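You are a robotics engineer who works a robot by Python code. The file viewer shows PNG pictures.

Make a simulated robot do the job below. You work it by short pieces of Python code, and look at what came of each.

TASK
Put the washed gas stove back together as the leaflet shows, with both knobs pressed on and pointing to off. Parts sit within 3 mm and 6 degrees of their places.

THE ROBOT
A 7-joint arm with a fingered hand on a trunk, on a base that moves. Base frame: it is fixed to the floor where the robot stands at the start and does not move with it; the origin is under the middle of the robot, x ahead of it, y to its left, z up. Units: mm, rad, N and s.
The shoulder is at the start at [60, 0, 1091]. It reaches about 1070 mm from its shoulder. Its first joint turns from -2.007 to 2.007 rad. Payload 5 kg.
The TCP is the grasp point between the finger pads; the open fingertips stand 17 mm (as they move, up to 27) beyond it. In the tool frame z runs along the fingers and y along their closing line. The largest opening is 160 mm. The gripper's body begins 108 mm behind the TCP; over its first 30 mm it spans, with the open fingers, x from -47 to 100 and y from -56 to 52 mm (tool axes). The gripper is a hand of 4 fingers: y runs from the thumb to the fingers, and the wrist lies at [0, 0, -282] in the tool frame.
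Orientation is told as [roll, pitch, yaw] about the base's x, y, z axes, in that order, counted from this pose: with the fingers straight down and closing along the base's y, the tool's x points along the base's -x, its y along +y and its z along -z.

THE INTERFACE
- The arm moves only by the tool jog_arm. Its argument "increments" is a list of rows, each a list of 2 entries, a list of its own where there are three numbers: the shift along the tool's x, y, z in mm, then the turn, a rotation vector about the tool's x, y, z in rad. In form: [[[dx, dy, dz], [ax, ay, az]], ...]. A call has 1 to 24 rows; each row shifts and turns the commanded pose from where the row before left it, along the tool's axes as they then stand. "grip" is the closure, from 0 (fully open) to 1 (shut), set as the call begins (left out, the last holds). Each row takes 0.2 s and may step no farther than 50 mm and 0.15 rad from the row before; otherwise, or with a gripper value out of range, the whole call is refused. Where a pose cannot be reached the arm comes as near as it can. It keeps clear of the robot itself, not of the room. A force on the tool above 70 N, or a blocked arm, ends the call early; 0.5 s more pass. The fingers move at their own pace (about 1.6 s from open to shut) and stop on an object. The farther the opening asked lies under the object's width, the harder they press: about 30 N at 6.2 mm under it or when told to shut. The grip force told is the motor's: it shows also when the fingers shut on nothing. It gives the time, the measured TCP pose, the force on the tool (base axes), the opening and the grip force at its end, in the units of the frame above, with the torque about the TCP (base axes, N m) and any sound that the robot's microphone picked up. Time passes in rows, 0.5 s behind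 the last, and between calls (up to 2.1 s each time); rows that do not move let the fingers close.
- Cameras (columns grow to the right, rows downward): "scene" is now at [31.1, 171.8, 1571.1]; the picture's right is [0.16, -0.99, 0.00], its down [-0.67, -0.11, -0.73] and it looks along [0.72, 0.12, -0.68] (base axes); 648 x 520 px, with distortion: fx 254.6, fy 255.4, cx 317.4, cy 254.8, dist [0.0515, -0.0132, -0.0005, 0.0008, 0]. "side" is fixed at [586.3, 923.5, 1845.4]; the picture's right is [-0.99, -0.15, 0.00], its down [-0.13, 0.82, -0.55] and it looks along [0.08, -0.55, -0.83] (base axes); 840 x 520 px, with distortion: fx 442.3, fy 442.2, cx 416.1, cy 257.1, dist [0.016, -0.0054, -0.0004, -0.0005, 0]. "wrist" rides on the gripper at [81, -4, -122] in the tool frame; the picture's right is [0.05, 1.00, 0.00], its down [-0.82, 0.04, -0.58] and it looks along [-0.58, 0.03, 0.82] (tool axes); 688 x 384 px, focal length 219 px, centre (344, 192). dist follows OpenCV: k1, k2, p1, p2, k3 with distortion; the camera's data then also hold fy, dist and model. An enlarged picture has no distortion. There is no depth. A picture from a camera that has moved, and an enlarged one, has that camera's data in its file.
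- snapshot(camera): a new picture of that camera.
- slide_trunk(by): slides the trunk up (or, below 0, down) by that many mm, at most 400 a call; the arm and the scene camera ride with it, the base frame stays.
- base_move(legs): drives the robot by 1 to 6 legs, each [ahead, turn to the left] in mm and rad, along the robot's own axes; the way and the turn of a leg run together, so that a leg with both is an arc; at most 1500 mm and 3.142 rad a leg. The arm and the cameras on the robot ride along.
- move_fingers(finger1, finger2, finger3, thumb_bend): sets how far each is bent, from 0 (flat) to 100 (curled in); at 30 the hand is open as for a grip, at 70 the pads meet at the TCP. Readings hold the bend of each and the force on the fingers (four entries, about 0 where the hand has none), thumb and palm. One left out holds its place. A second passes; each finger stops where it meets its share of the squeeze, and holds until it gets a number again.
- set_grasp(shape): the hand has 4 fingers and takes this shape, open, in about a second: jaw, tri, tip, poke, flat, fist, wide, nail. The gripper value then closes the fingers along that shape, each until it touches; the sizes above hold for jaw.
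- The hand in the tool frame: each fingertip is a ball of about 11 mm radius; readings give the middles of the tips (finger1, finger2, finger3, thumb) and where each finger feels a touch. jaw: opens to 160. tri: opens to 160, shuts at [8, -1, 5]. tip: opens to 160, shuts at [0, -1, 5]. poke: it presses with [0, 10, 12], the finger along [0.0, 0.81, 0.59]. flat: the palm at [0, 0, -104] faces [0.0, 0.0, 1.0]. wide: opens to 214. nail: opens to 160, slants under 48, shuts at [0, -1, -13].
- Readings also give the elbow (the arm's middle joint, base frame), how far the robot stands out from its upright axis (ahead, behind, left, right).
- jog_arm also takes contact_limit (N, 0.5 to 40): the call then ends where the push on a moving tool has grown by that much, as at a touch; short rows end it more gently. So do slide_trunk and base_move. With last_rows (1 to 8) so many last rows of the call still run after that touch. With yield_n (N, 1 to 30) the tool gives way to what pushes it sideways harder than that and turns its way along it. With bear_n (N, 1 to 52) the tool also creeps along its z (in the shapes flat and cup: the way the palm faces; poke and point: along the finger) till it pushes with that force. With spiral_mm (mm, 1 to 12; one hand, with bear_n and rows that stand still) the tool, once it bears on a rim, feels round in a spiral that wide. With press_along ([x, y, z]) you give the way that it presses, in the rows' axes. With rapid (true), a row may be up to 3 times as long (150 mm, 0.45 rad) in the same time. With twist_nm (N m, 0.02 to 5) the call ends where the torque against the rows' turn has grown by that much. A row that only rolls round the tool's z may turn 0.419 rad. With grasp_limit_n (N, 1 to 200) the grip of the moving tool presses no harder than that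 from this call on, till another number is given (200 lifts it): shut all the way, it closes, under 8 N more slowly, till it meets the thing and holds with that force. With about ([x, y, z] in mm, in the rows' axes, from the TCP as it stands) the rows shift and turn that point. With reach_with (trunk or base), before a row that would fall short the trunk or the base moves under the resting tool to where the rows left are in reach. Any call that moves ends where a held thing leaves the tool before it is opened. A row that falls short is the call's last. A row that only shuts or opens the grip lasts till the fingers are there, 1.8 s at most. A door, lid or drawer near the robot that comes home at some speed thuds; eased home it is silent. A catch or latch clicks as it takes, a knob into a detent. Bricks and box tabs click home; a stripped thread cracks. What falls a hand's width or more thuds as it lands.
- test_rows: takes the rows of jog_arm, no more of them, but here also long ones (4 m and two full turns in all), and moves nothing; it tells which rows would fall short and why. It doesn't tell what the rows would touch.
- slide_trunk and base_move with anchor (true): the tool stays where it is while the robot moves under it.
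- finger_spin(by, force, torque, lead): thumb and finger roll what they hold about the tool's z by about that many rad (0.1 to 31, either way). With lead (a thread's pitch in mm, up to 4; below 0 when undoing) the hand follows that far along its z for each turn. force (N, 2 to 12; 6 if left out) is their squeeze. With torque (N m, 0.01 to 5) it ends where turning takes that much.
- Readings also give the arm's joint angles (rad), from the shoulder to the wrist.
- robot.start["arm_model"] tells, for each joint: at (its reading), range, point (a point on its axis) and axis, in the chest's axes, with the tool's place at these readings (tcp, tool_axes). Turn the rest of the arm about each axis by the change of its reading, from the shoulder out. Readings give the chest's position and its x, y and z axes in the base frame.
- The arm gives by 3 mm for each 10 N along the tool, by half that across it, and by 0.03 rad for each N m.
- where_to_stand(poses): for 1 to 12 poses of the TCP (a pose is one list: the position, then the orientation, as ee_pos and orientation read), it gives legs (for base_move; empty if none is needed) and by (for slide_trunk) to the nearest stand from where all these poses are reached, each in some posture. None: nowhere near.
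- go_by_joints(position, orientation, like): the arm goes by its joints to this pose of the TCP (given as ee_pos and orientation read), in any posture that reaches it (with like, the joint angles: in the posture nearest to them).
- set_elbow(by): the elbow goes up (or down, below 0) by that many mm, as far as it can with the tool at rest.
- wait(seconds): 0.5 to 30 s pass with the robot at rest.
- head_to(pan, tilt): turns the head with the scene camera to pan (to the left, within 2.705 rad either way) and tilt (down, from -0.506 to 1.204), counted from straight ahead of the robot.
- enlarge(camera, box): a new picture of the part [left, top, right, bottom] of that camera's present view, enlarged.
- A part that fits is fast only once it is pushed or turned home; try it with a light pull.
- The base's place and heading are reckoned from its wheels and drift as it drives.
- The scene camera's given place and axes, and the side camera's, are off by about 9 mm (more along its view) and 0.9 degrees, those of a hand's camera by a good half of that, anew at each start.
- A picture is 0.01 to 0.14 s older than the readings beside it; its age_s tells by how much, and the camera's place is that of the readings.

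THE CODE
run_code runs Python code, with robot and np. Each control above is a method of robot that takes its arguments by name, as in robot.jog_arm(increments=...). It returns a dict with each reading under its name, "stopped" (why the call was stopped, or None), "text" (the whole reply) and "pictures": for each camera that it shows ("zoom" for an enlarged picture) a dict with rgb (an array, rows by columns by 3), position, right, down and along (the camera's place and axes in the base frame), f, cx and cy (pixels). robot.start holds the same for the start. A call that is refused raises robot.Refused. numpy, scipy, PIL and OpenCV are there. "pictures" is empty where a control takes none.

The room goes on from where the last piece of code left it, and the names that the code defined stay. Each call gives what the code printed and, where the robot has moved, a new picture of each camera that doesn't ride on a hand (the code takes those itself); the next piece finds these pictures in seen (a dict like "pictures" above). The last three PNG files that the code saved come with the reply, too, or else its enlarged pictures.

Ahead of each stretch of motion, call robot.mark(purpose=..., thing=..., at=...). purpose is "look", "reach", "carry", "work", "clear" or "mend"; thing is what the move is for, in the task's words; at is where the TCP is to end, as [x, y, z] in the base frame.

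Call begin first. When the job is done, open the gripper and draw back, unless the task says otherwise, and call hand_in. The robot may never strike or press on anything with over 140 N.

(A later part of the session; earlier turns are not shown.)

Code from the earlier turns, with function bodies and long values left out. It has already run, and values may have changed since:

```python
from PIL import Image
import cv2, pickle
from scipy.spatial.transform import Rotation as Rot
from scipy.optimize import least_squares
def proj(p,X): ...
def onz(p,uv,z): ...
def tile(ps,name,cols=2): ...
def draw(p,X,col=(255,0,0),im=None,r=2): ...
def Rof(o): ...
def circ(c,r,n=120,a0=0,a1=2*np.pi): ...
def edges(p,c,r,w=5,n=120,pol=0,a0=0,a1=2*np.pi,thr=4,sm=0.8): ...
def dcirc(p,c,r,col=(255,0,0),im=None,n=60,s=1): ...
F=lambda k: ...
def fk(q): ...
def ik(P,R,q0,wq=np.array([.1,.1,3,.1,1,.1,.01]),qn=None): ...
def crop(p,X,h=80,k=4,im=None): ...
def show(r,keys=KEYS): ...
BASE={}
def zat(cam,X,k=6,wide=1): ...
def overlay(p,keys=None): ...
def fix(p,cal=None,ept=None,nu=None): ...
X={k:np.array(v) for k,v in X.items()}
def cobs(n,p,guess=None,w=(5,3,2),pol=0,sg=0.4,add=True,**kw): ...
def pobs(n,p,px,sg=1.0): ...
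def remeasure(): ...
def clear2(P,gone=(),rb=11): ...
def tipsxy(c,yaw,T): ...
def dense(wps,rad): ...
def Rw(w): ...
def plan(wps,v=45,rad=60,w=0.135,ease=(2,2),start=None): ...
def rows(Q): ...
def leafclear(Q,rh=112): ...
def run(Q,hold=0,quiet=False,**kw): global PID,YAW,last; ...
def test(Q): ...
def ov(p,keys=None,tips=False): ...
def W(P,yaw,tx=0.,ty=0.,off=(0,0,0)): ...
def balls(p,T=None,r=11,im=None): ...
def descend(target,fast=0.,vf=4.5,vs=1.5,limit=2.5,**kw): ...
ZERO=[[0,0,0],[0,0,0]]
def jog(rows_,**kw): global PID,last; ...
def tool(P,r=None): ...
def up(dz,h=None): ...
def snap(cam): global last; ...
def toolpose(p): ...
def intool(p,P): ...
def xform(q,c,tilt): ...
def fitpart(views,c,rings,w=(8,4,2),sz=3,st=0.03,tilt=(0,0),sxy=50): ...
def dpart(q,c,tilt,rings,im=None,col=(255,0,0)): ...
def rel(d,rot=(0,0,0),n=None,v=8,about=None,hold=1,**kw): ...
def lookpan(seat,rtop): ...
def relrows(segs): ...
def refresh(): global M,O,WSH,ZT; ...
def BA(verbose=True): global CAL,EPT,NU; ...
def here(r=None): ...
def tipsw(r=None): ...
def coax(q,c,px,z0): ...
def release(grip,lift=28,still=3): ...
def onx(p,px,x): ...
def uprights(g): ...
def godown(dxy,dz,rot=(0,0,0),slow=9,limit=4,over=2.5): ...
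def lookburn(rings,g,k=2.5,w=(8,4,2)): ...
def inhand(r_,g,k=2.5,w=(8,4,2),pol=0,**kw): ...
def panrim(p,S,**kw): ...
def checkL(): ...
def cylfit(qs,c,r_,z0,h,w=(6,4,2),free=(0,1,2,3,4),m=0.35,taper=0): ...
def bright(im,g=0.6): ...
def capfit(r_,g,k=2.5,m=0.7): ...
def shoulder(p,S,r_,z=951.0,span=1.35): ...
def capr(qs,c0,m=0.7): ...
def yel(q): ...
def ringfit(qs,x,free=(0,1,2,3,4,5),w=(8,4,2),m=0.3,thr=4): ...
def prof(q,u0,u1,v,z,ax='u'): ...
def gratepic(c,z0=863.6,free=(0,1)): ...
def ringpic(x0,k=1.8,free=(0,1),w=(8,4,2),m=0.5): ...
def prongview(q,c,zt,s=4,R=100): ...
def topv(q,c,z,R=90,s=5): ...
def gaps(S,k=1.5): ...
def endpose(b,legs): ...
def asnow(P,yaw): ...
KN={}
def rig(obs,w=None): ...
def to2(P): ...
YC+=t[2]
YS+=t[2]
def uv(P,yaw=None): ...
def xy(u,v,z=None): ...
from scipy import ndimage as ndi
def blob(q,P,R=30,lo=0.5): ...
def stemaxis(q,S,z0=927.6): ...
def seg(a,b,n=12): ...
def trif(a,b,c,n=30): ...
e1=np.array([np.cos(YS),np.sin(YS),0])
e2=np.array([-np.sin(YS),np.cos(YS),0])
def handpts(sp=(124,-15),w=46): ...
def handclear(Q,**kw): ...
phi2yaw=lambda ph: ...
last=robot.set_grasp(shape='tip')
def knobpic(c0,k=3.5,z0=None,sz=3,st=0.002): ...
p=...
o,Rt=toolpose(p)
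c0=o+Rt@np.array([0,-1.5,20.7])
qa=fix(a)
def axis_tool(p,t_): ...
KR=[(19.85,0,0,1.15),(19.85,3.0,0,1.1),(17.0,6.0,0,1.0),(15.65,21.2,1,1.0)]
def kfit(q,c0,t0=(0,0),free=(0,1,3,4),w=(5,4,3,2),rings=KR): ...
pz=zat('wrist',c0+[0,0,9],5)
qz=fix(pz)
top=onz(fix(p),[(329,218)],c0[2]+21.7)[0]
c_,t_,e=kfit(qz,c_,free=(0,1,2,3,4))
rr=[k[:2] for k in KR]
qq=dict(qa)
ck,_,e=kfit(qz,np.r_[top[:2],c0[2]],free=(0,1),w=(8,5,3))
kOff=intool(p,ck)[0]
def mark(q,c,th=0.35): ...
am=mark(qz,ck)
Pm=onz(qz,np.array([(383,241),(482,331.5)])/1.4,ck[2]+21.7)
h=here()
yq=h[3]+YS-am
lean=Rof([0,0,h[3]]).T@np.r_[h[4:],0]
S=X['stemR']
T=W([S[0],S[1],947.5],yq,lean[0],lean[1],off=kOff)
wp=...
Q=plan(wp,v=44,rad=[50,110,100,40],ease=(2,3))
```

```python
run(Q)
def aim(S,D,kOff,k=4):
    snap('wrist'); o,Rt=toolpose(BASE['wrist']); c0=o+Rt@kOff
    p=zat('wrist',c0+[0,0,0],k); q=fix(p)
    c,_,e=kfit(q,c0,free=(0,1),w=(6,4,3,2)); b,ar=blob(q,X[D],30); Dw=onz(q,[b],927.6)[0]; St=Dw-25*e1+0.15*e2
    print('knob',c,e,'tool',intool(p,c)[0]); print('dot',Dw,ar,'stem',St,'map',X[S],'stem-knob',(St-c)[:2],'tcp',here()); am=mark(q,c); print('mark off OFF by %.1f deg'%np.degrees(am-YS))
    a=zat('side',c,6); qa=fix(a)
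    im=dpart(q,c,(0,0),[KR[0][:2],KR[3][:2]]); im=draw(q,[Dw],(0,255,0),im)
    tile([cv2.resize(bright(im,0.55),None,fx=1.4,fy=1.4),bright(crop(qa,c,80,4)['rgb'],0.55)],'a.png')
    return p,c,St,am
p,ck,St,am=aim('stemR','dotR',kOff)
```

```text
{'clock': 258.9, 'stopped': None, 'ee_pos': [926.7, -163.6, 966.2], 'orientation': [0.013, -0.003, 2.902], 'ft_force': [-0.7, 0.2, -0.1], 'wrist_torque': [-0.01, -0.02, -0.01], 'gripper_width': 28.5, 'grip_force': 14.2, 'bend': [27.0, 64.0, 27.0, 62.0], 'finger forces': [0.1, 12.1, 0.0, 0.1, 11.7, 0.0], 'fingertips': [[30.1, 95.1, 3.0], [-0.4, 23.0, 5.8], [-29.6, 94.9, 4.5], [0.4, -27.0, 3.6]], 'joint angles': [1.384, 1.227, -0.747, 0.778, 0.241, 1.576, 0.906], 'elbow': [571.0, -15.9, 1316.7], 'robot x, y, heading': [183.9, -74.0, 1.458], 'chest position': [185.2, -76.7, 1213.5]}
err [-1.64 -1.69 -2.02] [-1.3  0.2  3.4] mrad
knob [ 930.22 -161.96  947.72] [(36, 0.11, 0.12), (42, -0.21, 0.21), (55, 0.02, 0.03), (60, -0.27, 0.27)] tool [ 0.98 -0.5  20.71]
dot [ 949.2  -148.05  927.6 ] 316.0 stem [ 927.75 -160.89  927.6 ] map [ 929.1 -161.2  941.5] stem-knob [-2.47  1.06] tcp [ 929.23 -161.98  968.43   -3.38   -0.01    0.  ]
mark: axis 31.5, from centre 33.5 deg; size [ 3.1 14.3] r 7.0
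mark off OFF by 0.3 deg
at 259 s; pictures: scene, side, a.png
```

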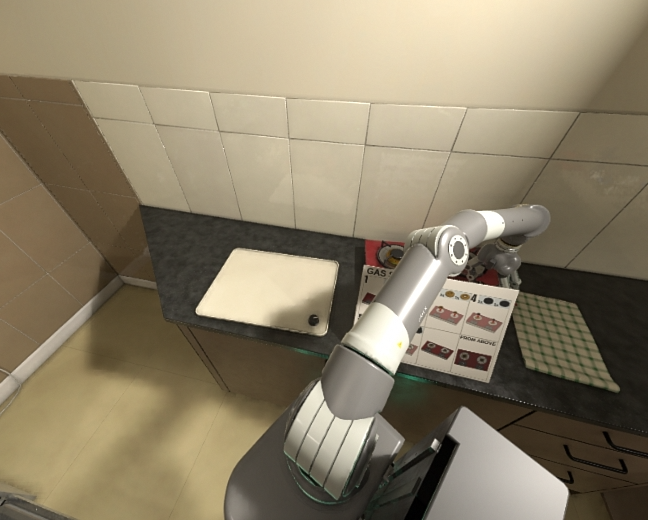

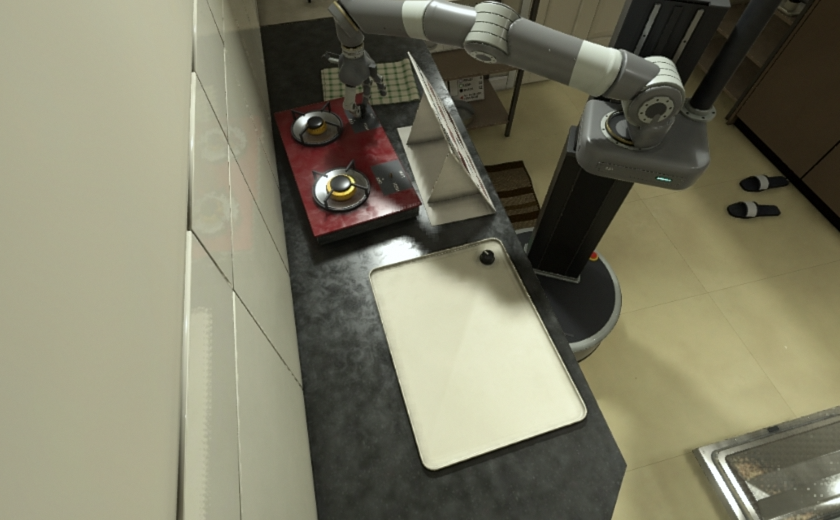

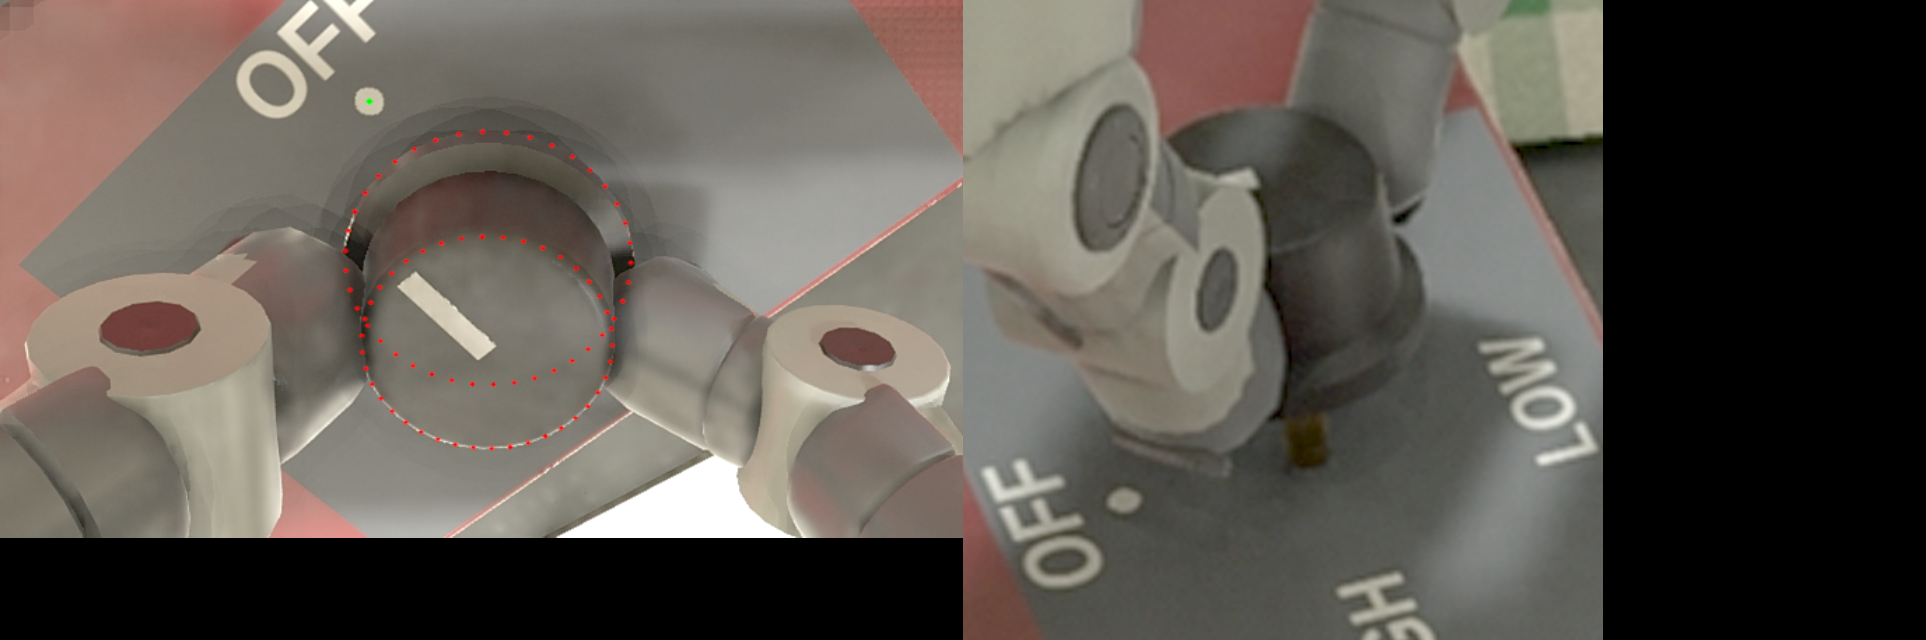

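```python
a=zat('side',ck,6); qa=fix(a); qc_=crop(qa,ck,60,6)
S=X['stemR']; ck_map=np.r_[S[:2]-(St-ck)[:2],ck[2]-0.8]
im=bright(qc_['rgb'],0.5)
for r_,dz in((19.85,0),(15.65,21.2)): im=dcirc(qc_,ck_map+[0,0,dz],r_,im=im)
im=dcirc(qc_,[S[0],S[1],927.6],2.9,(0,255,0),im,n=12); im=draw(qc_,[X['dotR']],(0,255,0),im)
Image.fromarray(im).save('a.png')
q=fix(p); 
# depth check: distance between the dot and the panel's corner, here and in the earlier picture
qo=F('stR_w'); pc=onz(q,[np.array([20,265])/1.4],927.6)[0]; Dw=St+25*e1-0.15*e2; print(uv(pc[:2]-Dw[:2],YS))
s2=crop(F('stR_s'),X['dotR'],130,3); Image.fromarray(bright(draw(s2,[X['dotR']+pc-Dw,X['dotR']]))).save('b.png')
```

```text
[[17.76 59.85]]
at 259 s; pictures: a.png, b.png
```

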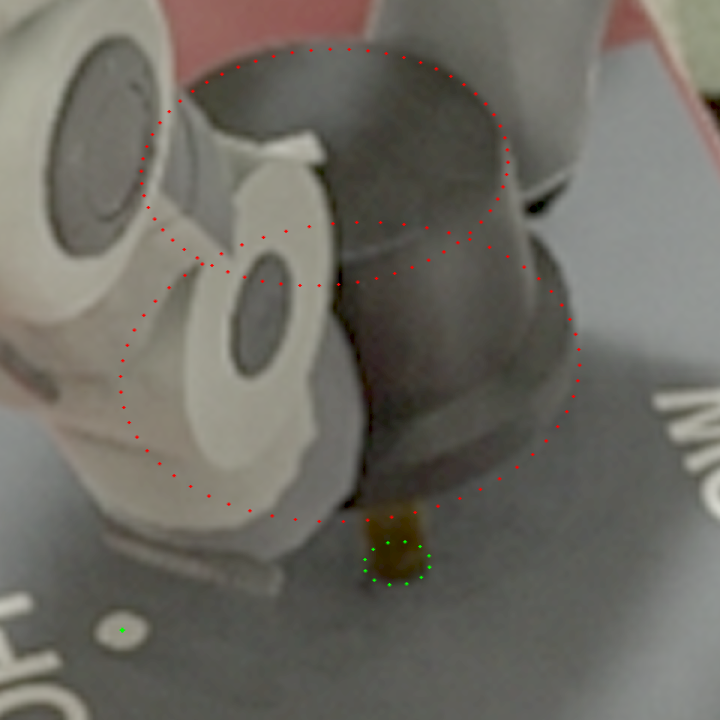

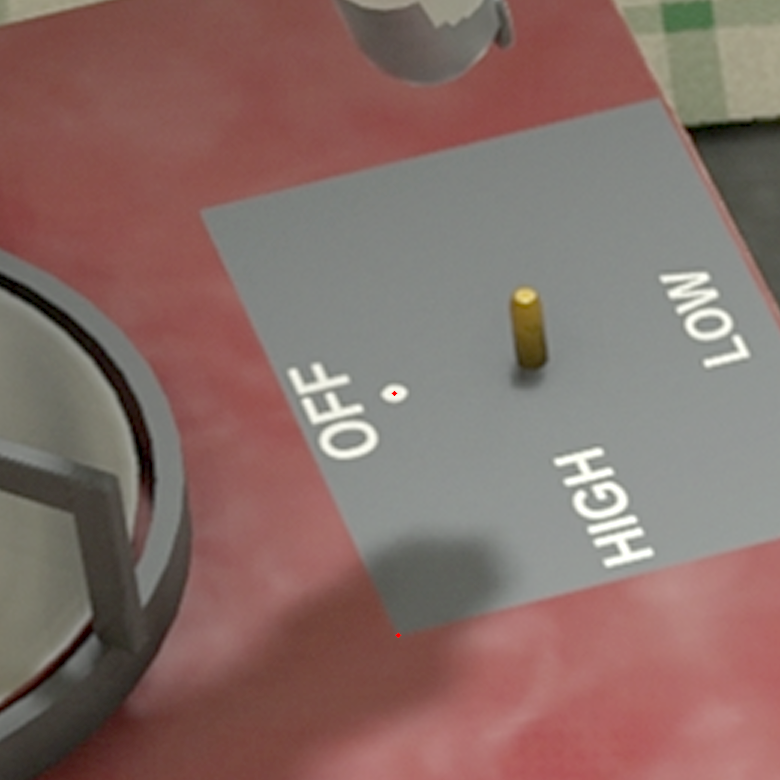

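```python
robot.mark(purpose='work',thing='first knob',at=[927,-162,949])
jog(relrows([([-2.4,1.0,-2.5],2),([0,0,-3],2),([0,0,-14],7)]),contact_limit=4)
p,ck,St,am=aim('stemR','dotR',intool(p,ck)[0])
```

```text
{'clock': 261.4, 'stopped': None, 'ee_pos': [925.4, -162.1, 948.1], 'orientation': [0.013, -0.003, 2.902], 'ft_force': [-2.4, 0.4, 1.3], 'wrist_torque': [0.02, 0.02, 0.0], 'gripper_width': 28.5, 'grip_force': 14.4, 'bend': [27.0, 64.0, 27.0, 62.0], 'finger forces': [0.1, 12.6, 0.0, 0.0, 11.9, 0.0], 'fingertips': [[30.1, 95.1, 3.0], [-0.4, 23.0, 5.8], [-29.6, 94.9, 4.5], [0.4, -27.0, 3.6]], 'touch': [None, [0.8, 16.3, 6.0], None, [-1.1, -17.3, 5.9]]}
knob [ 927.39 -162.37  927.58] [(25, -0.18, 0.18), (57, -0.22, 0.22), (53, 0.05, 0.1), (57, -0.19, 0.19)] tool [ 0.58 -0.58 20.71]
dot [ 949.02 -149.86  927.6 ] 360.0 stem [ 927.57 -162.7   927.6 ] map [ 929.1 -161.2  941.5] stem-knob [ 0.17 -0.33] tcp [ 926.77 -162.55  948.3    -3.38   -0.01    0.  ]
mark: axis 30.8, from centre 27.0 deg; size [ 3.2 14.4] r 7.6
mark off OFF by -0.5 deg
at 261 s; pictures: scene, side, a.png
```

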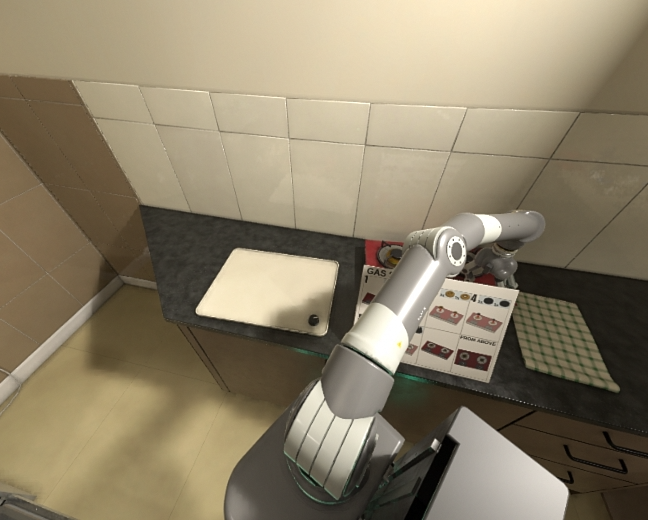

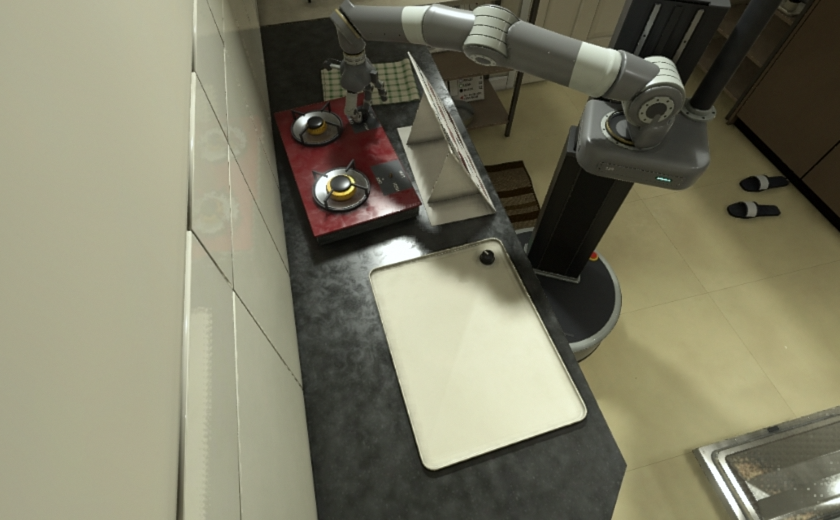

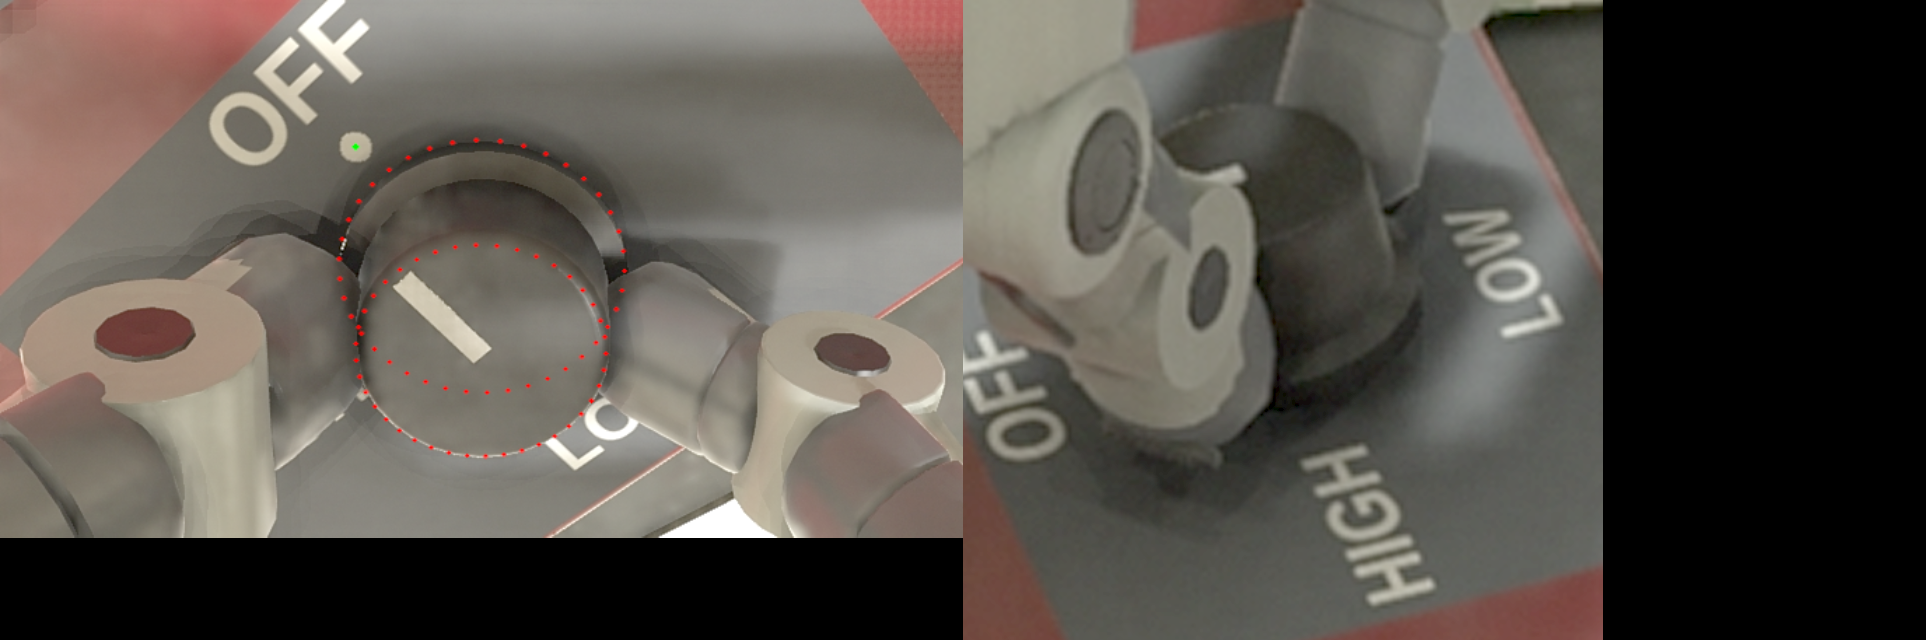

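```python
jog(relrows([([-0.4,0.1,-1],1),([0,0,-6],6)]),contact_limit=14); print(last['text'])
p,ck,St,am=aim('stemR','dotR',intool(p,ck)[0])
```

```text
{'clock': 263.0, 'stopped': None, 'ee_pos': [926.4, -161.4, 947.3], 'orientation': [0.015, 0.0, 2.902], 'ft_force': [-0.7, -0.1, 9.6], 'wrist_torque': [-0.08, 0.03, 0.01], 'gripper_width': 28.6, 'grip_force': 14.1, 'bend': [27.0, 64.0, 27.0, 62.0], 'finger forces': [0.1, 16.0, 0.0, 0.0, 14.6, 0.1], 'fingertips': [[30.1, 95.1, 3.0], [-0.4, 23.0, 5.8], [-29.6, 94.9, 4.5], [0.4, -27.0, 3.6]], 'touch': [None, [0.5, 16.0, 6.5], None, [-1.0, -16.6, 4.5]]}
clock: 263.0
ee_pos: [926.4, -161.4, 947.3]
orientation: [0.015, 0.0, 2.902]
ft_force: [-0.7, -0.1, 9.6]
wrist_torque: [-0.08, 0.03, 0.01]
gripper_width: 28.6
grip_force: 14.1
shape: tip
bend: [27.0, 64.0, 27.0, 62.0]
finger forces: [0.1, 16.0, 0.0, 0.0, 14.6, 0.1]
fingertips: [[30.1, 95.1, 3.0], [-0.4, 23.0, 5.8], [-29.6, 94.9, 4.5], [0.4, -27.0, 3.6]]
touch: [-, [0.5, 16.0, 6.5], -, [-1.0, -16.6, 4.5]]
joint angles: [1.377, 1.243, -0.738, 0.808, 0.269, 1.522, 0.918]
elbow: [568.9, -12.0, 1311.9]
joints allow a turn about the tool's z of: [2.269, -4.363]
trunk travel left (down, up): [-823.0, 167.0]
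robot x, y, heading: [183.9, -74.0, 1.458]
stands out: [302.0, 302.0, 345.0, 853.0]
chest position: [184.1, -77.5, 1215.3]
chest axes: [[0.1137, 0.9935, 0.0], [-0.9935, 0.1137, -0.0006], [-0.0006, 0.0, 1.0]]
head pan, tilt: [-0.798, 0.749]
heard: snap
knob [ 926.   -162.23  926.66] [(24, 0.28, 0.28), (57, -0.08, 0.11), (60, 0.05, 0.05), (49, 0.03, 0.03)] tool [ 0.   -0.15 20.72]
dot [ 948.55 -149.35  927.6 ] 295.0 stem [ 927.1  -162.19  927.6 ] map [ 929.1 -161.2  941.5] stem-knob [1.1  0.04] tcp [ 925.98 -162.1   947.38   -3.38   -0.01    0.  ]
mark: axis 32.3, from centre 35.6 deg; size [ 3.1 14.3] r 6.8
mark off OFF by 1.1 deg
at 263 s; pictures: scene, side, a.png
```

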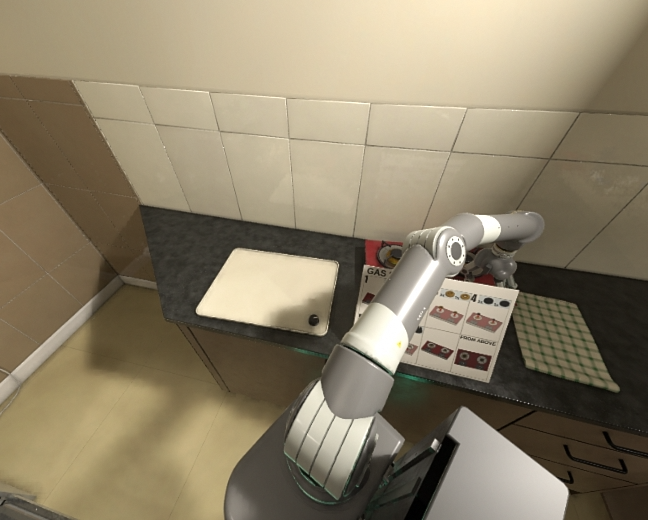

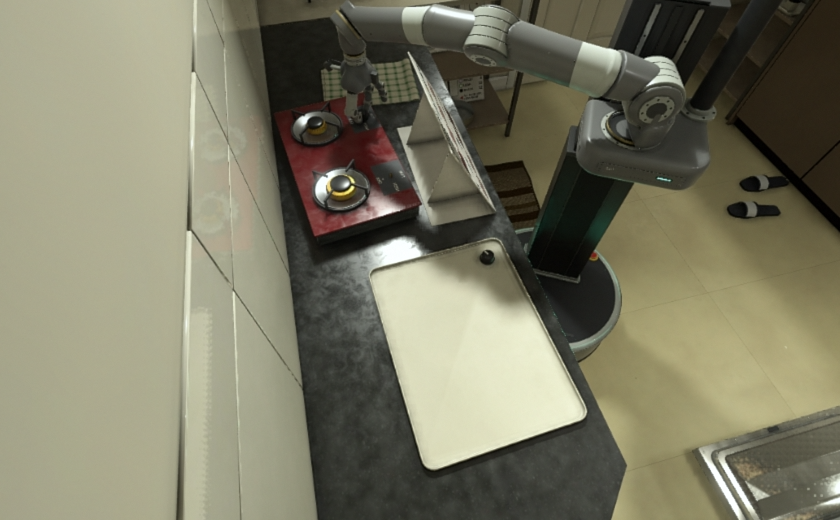

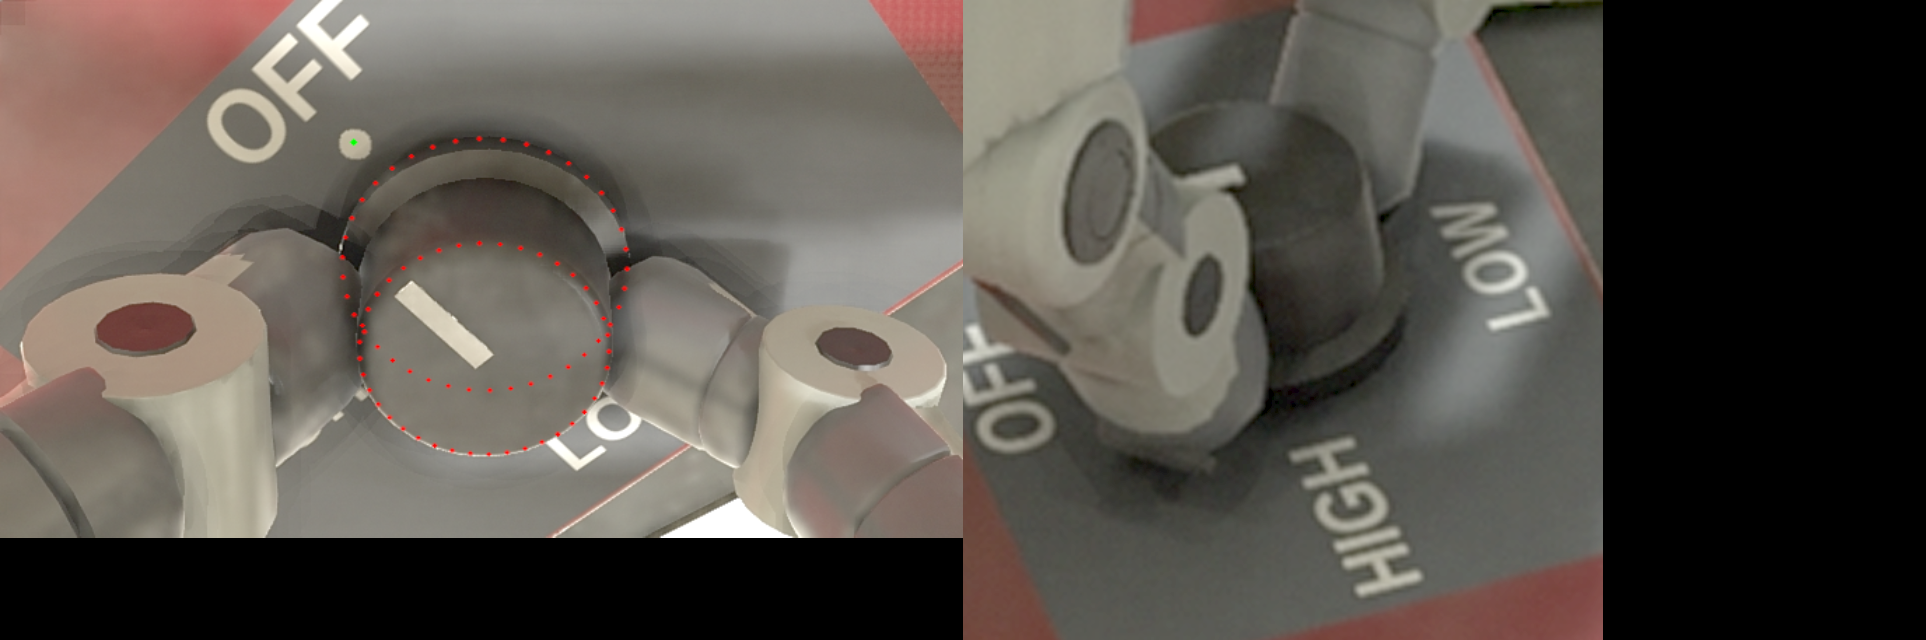

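```python
jog(relrows([([0,0,6.0],2),([0,0,2.6],2)])+[ZERO]*2); print(last['text'].split('\n')[-1])
p,ck,St,am=aim('stemR','dotR',intool(p,ck)[0])
```

```text
{'clock': 264.3, 'stopped': None, 'ee_pos': [925.3, -163.0, 948.3], 'orientation': [0.013, -0.003, 2.902], 'ft_force': [-3.6, 1.5, -3.2], 'wrist_torque': [0.01, 0.0, -0.01], 'gripper_width': 28.3, 'grip_force': 13.5, 'bend': [27.0, 64.0, 27.0, 62.0], 'finger forces': [0.1, 12.2, 0.1, 0.1, 11.8, 0.1], 'fingertips': [[30.1, 95.1, 3.0], [-0.4, 23.0, 5.8], [-29.6, 94.9, 4.5], [0.4, -27.0, 3.6]], 'touch': [None, [1.0, 16.5, 6.6], None, [-1.8, -16.8, 6.3]]}
head pan, tilt: [-0.798, 0.749]
knob [ 927.11 -161.96  927.05] [(17, 0.04, 0.12), (56, -0.18, 0.18), (59, 0.01, 0.03), (59, -0.36, 0.36)] tool [ 0.62 -0.35 20.71]
dot [ 949.53 -149.54  927.6 ] 358.0 stem [ 928.08 -162.38  927.6 ] map [ 929.1 -161.2  941.5] stem-knob [ 0.98 -0.41] tcp [ 926.54 -161.93  947.76   -3.38   -0.01    0.01]
mark: axis 32.3, from centre 33.6 deg; size [ 3.1 14.2] r 6.8
mark off OFF by 1.1 deg
at 264 s; pictures: scene, side, a.png
```

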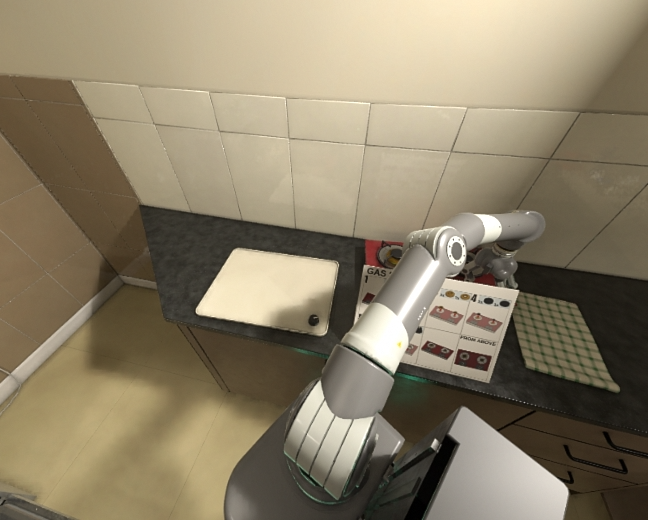

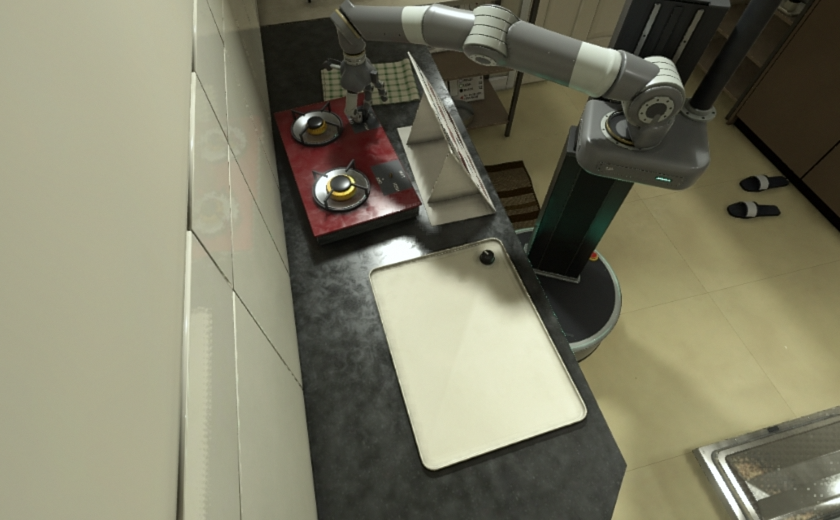

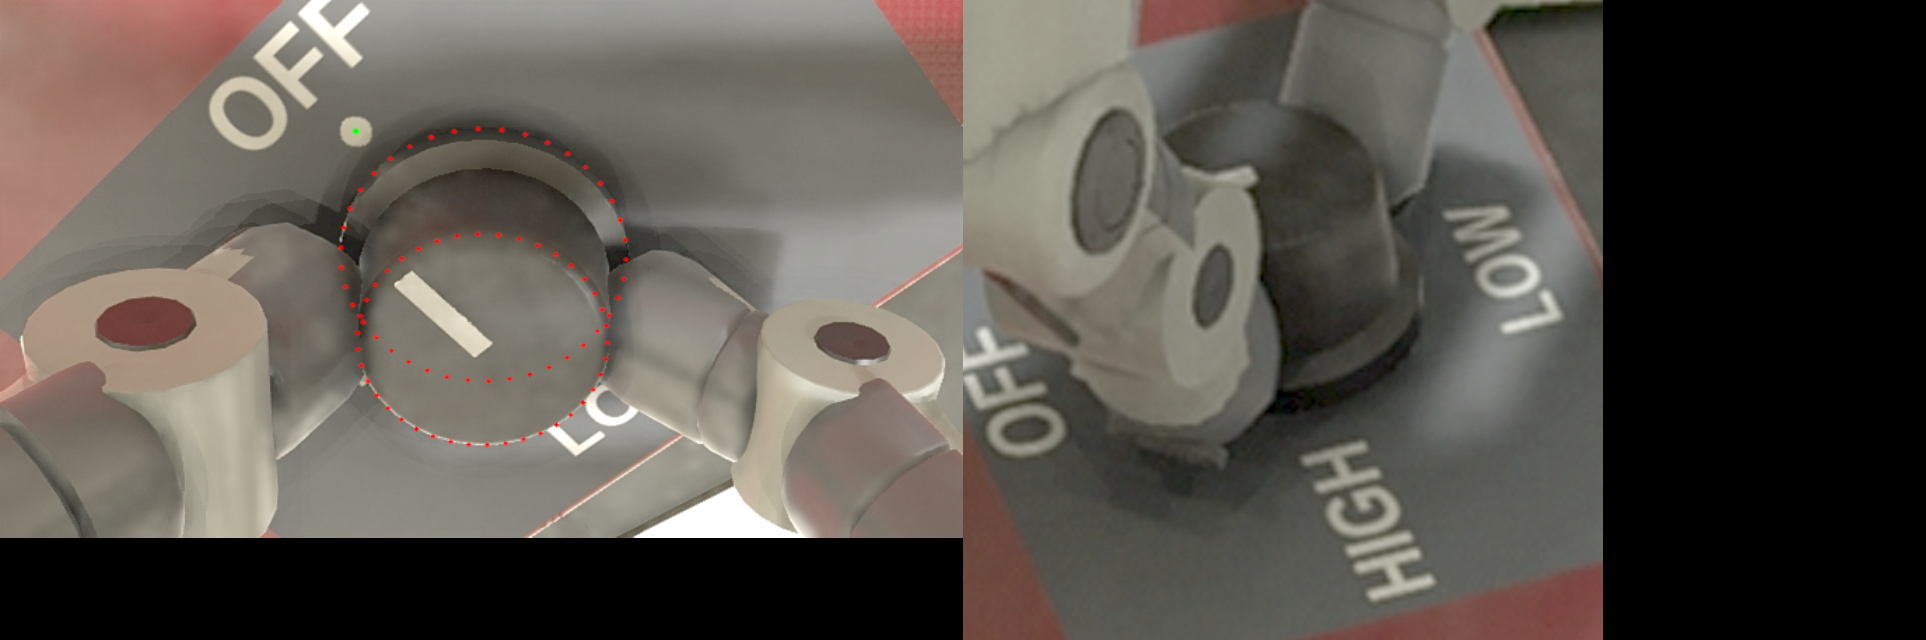

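```python
robot.mark(purpose='clear',thing='first knob',at=[926,-162,978])
jog(relrows([([-1.0,0.4,-1.6],1)])+[ZERO]*4+relrows([([0,0,6],1),([0,0,24],2)]),grip=0.70)
def knobcheck(S,D):
    snap('wrist'); c0=np.r_[X[S][:2],928]; p=zat('wrist',c0+[0,0,8],4.5); q=fix(p); b,ar=blob(q,X[D],30); Dw=onz(q,[b],927.6)[0]; St=Dw-25*e1+0.15*e2
    c,_,e=kfit(q,np.r_[St[:2],928],free=(0,1),w=(6,4,3,2)); am=mark(q,c); print('knob-stem',(c-St)[:2],e,'mark off OFF by %.1f deg'%np.degrees(am-YS))
    a=zat('side',c,6); tile([cv2.resize(bright(p['rgb'],0.55),None,fx=1.4,fy=1.4),bright(crop(fix(a),c,80,4)['rgb'],0.55)],'a.png')
knobcheck('stemR','dotR')
c=KN['k2']['c']; y2=phi2yaw(-160); h=here()
T=W([c[0],c[1],912],y2,-0.015,0,off=(0,-1,0))
wp=[W(xy(800,-490,1012),h[3],-0.015), W(xy(815,-260,1018),h[3]+0.1,-0.015), W(xy(790,30,1015),h[3]-0.05,-0.015), W(xy(590,75,985),y2,-0.015), T]
Q=plan(wp,v=46,rad=[30,100,120,50],ease=(1,3)); test(Q); print(handclear(Q)); print(np.c_[uv(Q[:,:3]),np.degrees(Q[:,3]-YC)+90].round(0))
```

```text
{'clock': 266.4, 'stopped': None, 'ee_pos': [924.9, -163.1, 979.3], 'orientation': [0.013, 0.0, 2.902], 'ft_force': [0.9, 0.1, 1.0], 'wrist_torque': [-0.01, 0.02, 0.01], 'gripper_width': 47.0, 'grip_force': 0.1, 'bend': [2.0, 58.0, 1.0, 59.0], 'finger forces': [0.0, 0.1, 0.0, 0.1, 0.0, 0.1], 'fingertips': [[30.6, 124.4, -13.0], [-0.5, 35.3, 6.9], [-30.4, 124.2, -15.2], [0.4, -36.2, 4.6]]}
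mark: axis 32.0, from centre 34.2 deg; size [ 3.1 14.2] r 6.8
knob-stem [-0.62  0.15] [(20, 0.01, 0.22), (60, -0.07, 0.1), (57, 0.01, 0.03), (60, -0.19, 0.24)] mark off OFF by 0.8 deg
20 rows; leaflet clearance 32.4 | every row is in reach
{'leaflet': 45.5, 'grates': 27.9, 'rim': 27.3, 'stove': 33.5}
[[ 788. -518.  979. -127.]
 [ 794. -504.  995. -127.]
 [ 802. -463. 1013. -127.]
 [ 805. -418. 1014. -126.]
 [ 808. -373. 1015. -124.]
 [ 810. -327. 1016. -123.]
 [ 811. -282. 1017. -123.]
 [ 811. -236. 1017. -123.]
 [ 809. -191. 1017. -124.]
 [ 805. -146. 1017. -125.]
 [ 801. -101. 1016. -126.]
 [ 795.  -56. 1016. -128.]
 [ 780.  -13. 1013. -131.]
 [ 752.   22. 1009. -136.]
 [ 713.   45. 1004. -142.]
 [ 670.   57.  997. -148.]
 [ 626.   66.  990. -155.]
 [ 588.   65.  968. -159.]
 [ 571.   53.  941. -160.]
 [ 562.   44.  922. -160.]
 [ 558.   40.  912. -160.]]
at 266 s; pictures: scene, side, a.png
```

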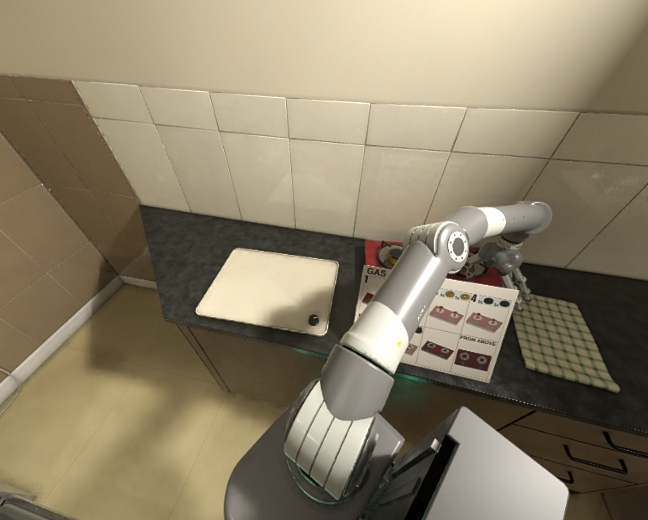

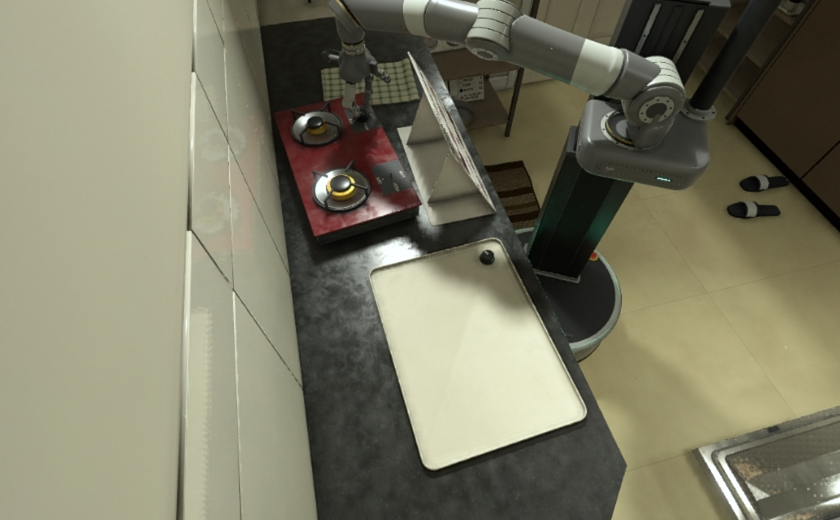

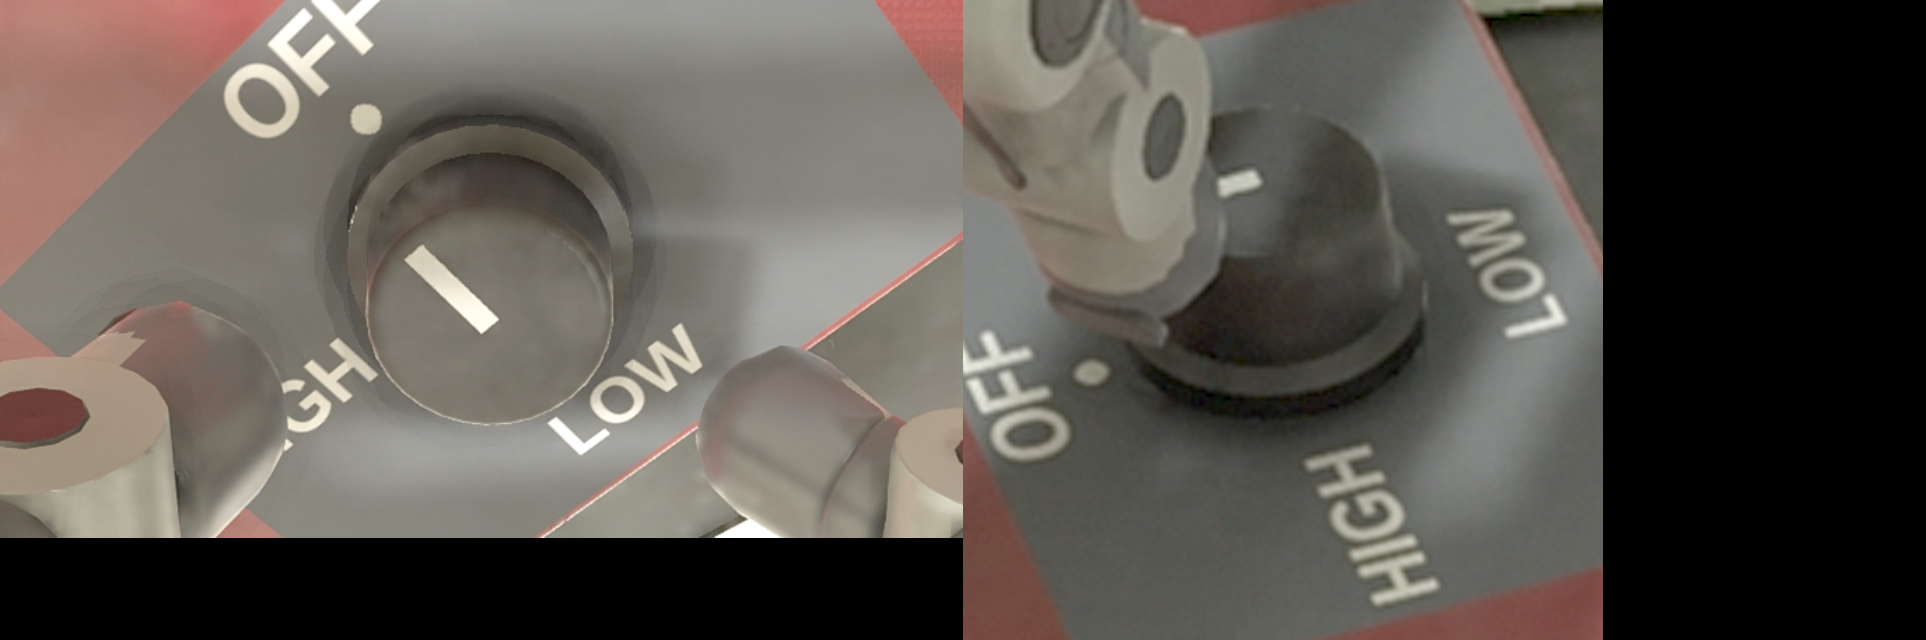

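```python
robot.mark(purpose='reach',thing='second knob',at=[float(c[0]),float(c[1]),885])
run(Q)
p,q,ck,tk=knobpic([c[0],c[1],863.6]); ck_b,_,e=kfit(q,ck,free=(0,1,2),w=(4,3,2)); print(ck_b,e,intool(p,ck_b)); am=mark(q,ck)
print(last["joints allow a turn about the tool's z of"])
Image.fromarray(bright(balls(p,im=dpart(q,ck,tk,[(19.85,0),(15.65,21.2)])))).save('a.png')
```

```text
{'clock': 270.8, 'stopped': None, 'ee_pos': [490.5, 257.8, 914.7], 'orientation': [0.016, -0.004, 2.331], 'ft_force': [-0.4, -0.1, 0.5], 'wrist_torque': [-0.03, -0.02, 0.0], 'gripper_width': 46.7, 'grip_force': 0.0, 'bend': [2.0, 58.0, 1.0, 59.0], 'finger forces': [0.1, 0.0, 0.1, 0.0, 0.1, 0.1], 'fingertips': [[30.6, 124.4, -13.0], [-0.5, 35.3, 6.9], [-30.4, 124.2, -15.2], [0.4, -36.2, 4.6]], 'joint angles': [-0.126, 0.754, -0.965, 2.241, 0.805, 0.843, 2.033], 'elbow': [220.9, 264.4, 1482.5], 'robot x, y, heading': [183.9, -74.0, 1.458], 'chest position': [184.9, -76.3, 1213.5]}
err [-2.42  0.63  2.69] [-1.7  2.2  3.5] mrad
knob [492.63 257.85 863.29] [ 0.01 -0.01] 0.02 in tool [-0.44 -2.98 51.47] tcp [491.55 256.03 914.8   -3.95  -0.01   0.01]
[492.5  258.03 862.97] [(60, 0.09, 0.09), (32, -0.19, 0.21), (50, -0.06, 0.06), (60, -0.01, 0.04)] [[-0.66 -3.02 51.79]]
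mark: axis -43.6, from centre -43.1 deg; size [ 3.1 14.3] r 6.8
[1.92, -6.283]
at 271 s; pictures: scene, side, a.png
```

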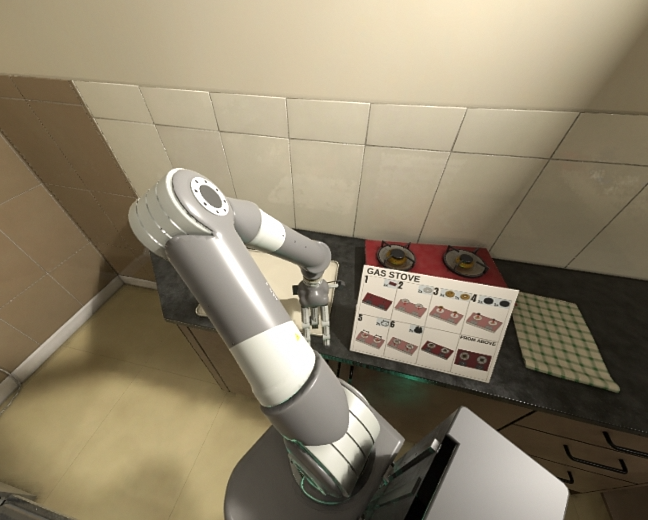

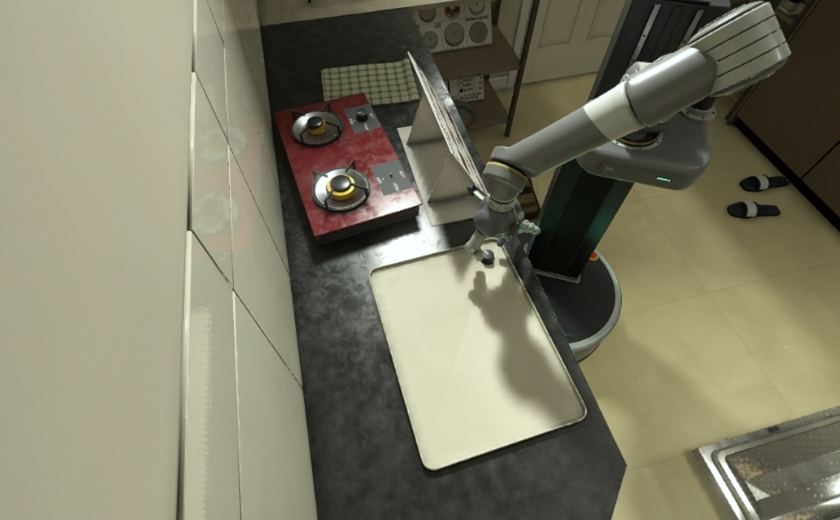

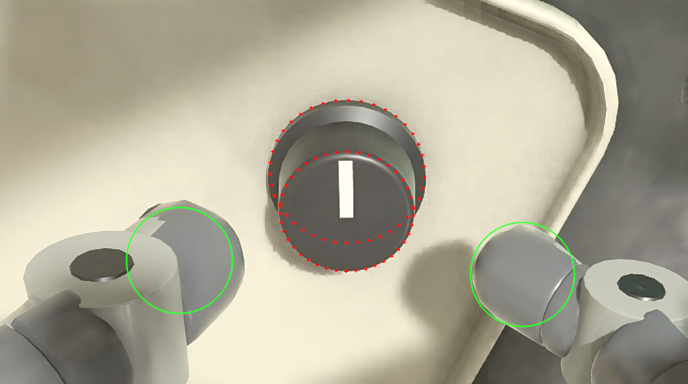

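```python
h=here(); tg=W(ck,h[3],-0.015,0,off=(0.2,0,20.5)); d=tg[:3]-h[:3]; print(d)
jog(relrows([([d[0],d[1],-16],2),([0,0,d[2]+16],3)]))
p,q,ck2,tk=knobpic(ck); g=intool(p,ck2)[0]
if abs(g[0])<2 and abs(g[1])<3 and 18.5<g[2]<22.5 and abs(last['ft_force'][2])<3:
    jog([[[round(float(g[0]-0.2),2),round(float(g[1]),2),0],[0,0,0]]]+[ZERO]*6,grip=1,grasp_limit_n=14)
    if last['grip_force']>9 and last['gripper_width']>22:
        robot.mark(purpose='carry',thing='second knob',at=[789,69,950])
        jog(relrows([([0,0,6],2),([0,0,18],2)]))
    snap('wrist'); o,Rt=toolpose(BASE['wrist']); c0=o+Rt@np.array([0.3,-0.8,g[2]]); p=zat('wrist',c0+[0,0,9],5); q=fix(p)
    ck2,tk,e=kfit(q,c0,free=(0,1),w=(8,5,3,2)); kOff=intool(p,ck2)[0]; print(kOff,e); am=mark(q,ck2)
a=zat('side',ck2,6)
tile([cv2.resize(bright(dpart(q,ck2,(0,0),[KR[0][:2],KR[3][:2]]),0.5),None,fx=1.4,fy=1.4),bright(crop(fix(a),ck2,80,4)['rgb'])],'a.png')
```

```text
[  1.17   2.18 -31.01]
{'clock': 272.1, 'stopped': None, 'ee_pos': [491.5, 259.0, 883.4], 'orientation': [0.014, -0.003, 2.331], 'ft_force': [0.7, -0.3, 2.4], 'wrist_torque': [0.09, -0.07, 0.01], 'gripper_width': 46.8, 'grip_force': 0.0, 'bend': [2.0, 58.0, 1.0, 59.0], 'finger forces': [0.0, 0.0, 0.0, 0.0, 3.3, 0.0], 'fingertips': [[30.6, 124.4, -13.0], [-0.5, 35.3, 6.9], [-30.4, 124.2, -15.2], [0.4, -36.2, 4.6]], 'touch': [None, None, None, [1.8, -40.7, 19.0]]}
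knob [492.67 258.34 863.46] [ 0. -0.] 0.02 in tool [ 0.   -0.54 21.14] tcp [492.55 258.15 884.6   -3.95  -0.01   0.01]
{'clock': 274.7, 'stopped': None, 'ee_pos': [491.5, 259.4, 883.2], 'orientation': [0.014, -0.004, 2.332], 'ft_force': [1.1, 2.1, 2.5], 'wrist_torque': [0.09, -0.09, 0.0], 'gripper_width': 29.0, 'grip_force': 13.6, 'bend': [27.0, 65.0, 26.0, 62.0], 'finger forces': [0.1, 11.9, 0.1, 0.1, 14.2, 0.0], 'fingertips': [[29.6, 94.5, 3.7], [-0.1, 21.2, 5.8], [-29.4, 95.4, 3.8], [0.4, -28.7, 3.8]], 'touch': [None, [2.7, 14.0, 6.2], None, [-0.2, -21.4, 8.7]]}
{'clock': 275.9, 'stopped': None, 'ee_pos': [492.8, 259.6, 906.3], 'orientation': [0.016, -0.004, 2.331], 'ft_force': [0.2, 0.8, -0.6], 'wrist_torque': [-0.02, 0.03, -0.01], 'gripper_width': 27.7, 'grip_force': 6.1, 'bend': [27.0, 64.0, 28.0, 62.0], 'finger forces': [0.1, 5.6, 0.1, 0.0, 5.7, 0.1], 'fingertips': [[29.5, 94.0, 4.8], [0.4, 22.5, 5.8], [-29.8, 94.2, 5.3], [0.4, -28.7, 3.8]], 'touch': [None, [2.1, 14.9, 5.5], None, [-0.5, -18.7, 6.5]]}
[ 0.31 -1.71 21.12] [(55, 0.09, 0.09), (54, -0.22, 0.22), (53, -0.05, 0.05), (60, -0.05, 0.05)]
mark: axis -41.1, from centre -38.5 deg; size [ 3.1 14.3] r 6.9
at 276 s; pictures: scene, side, a.png
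```

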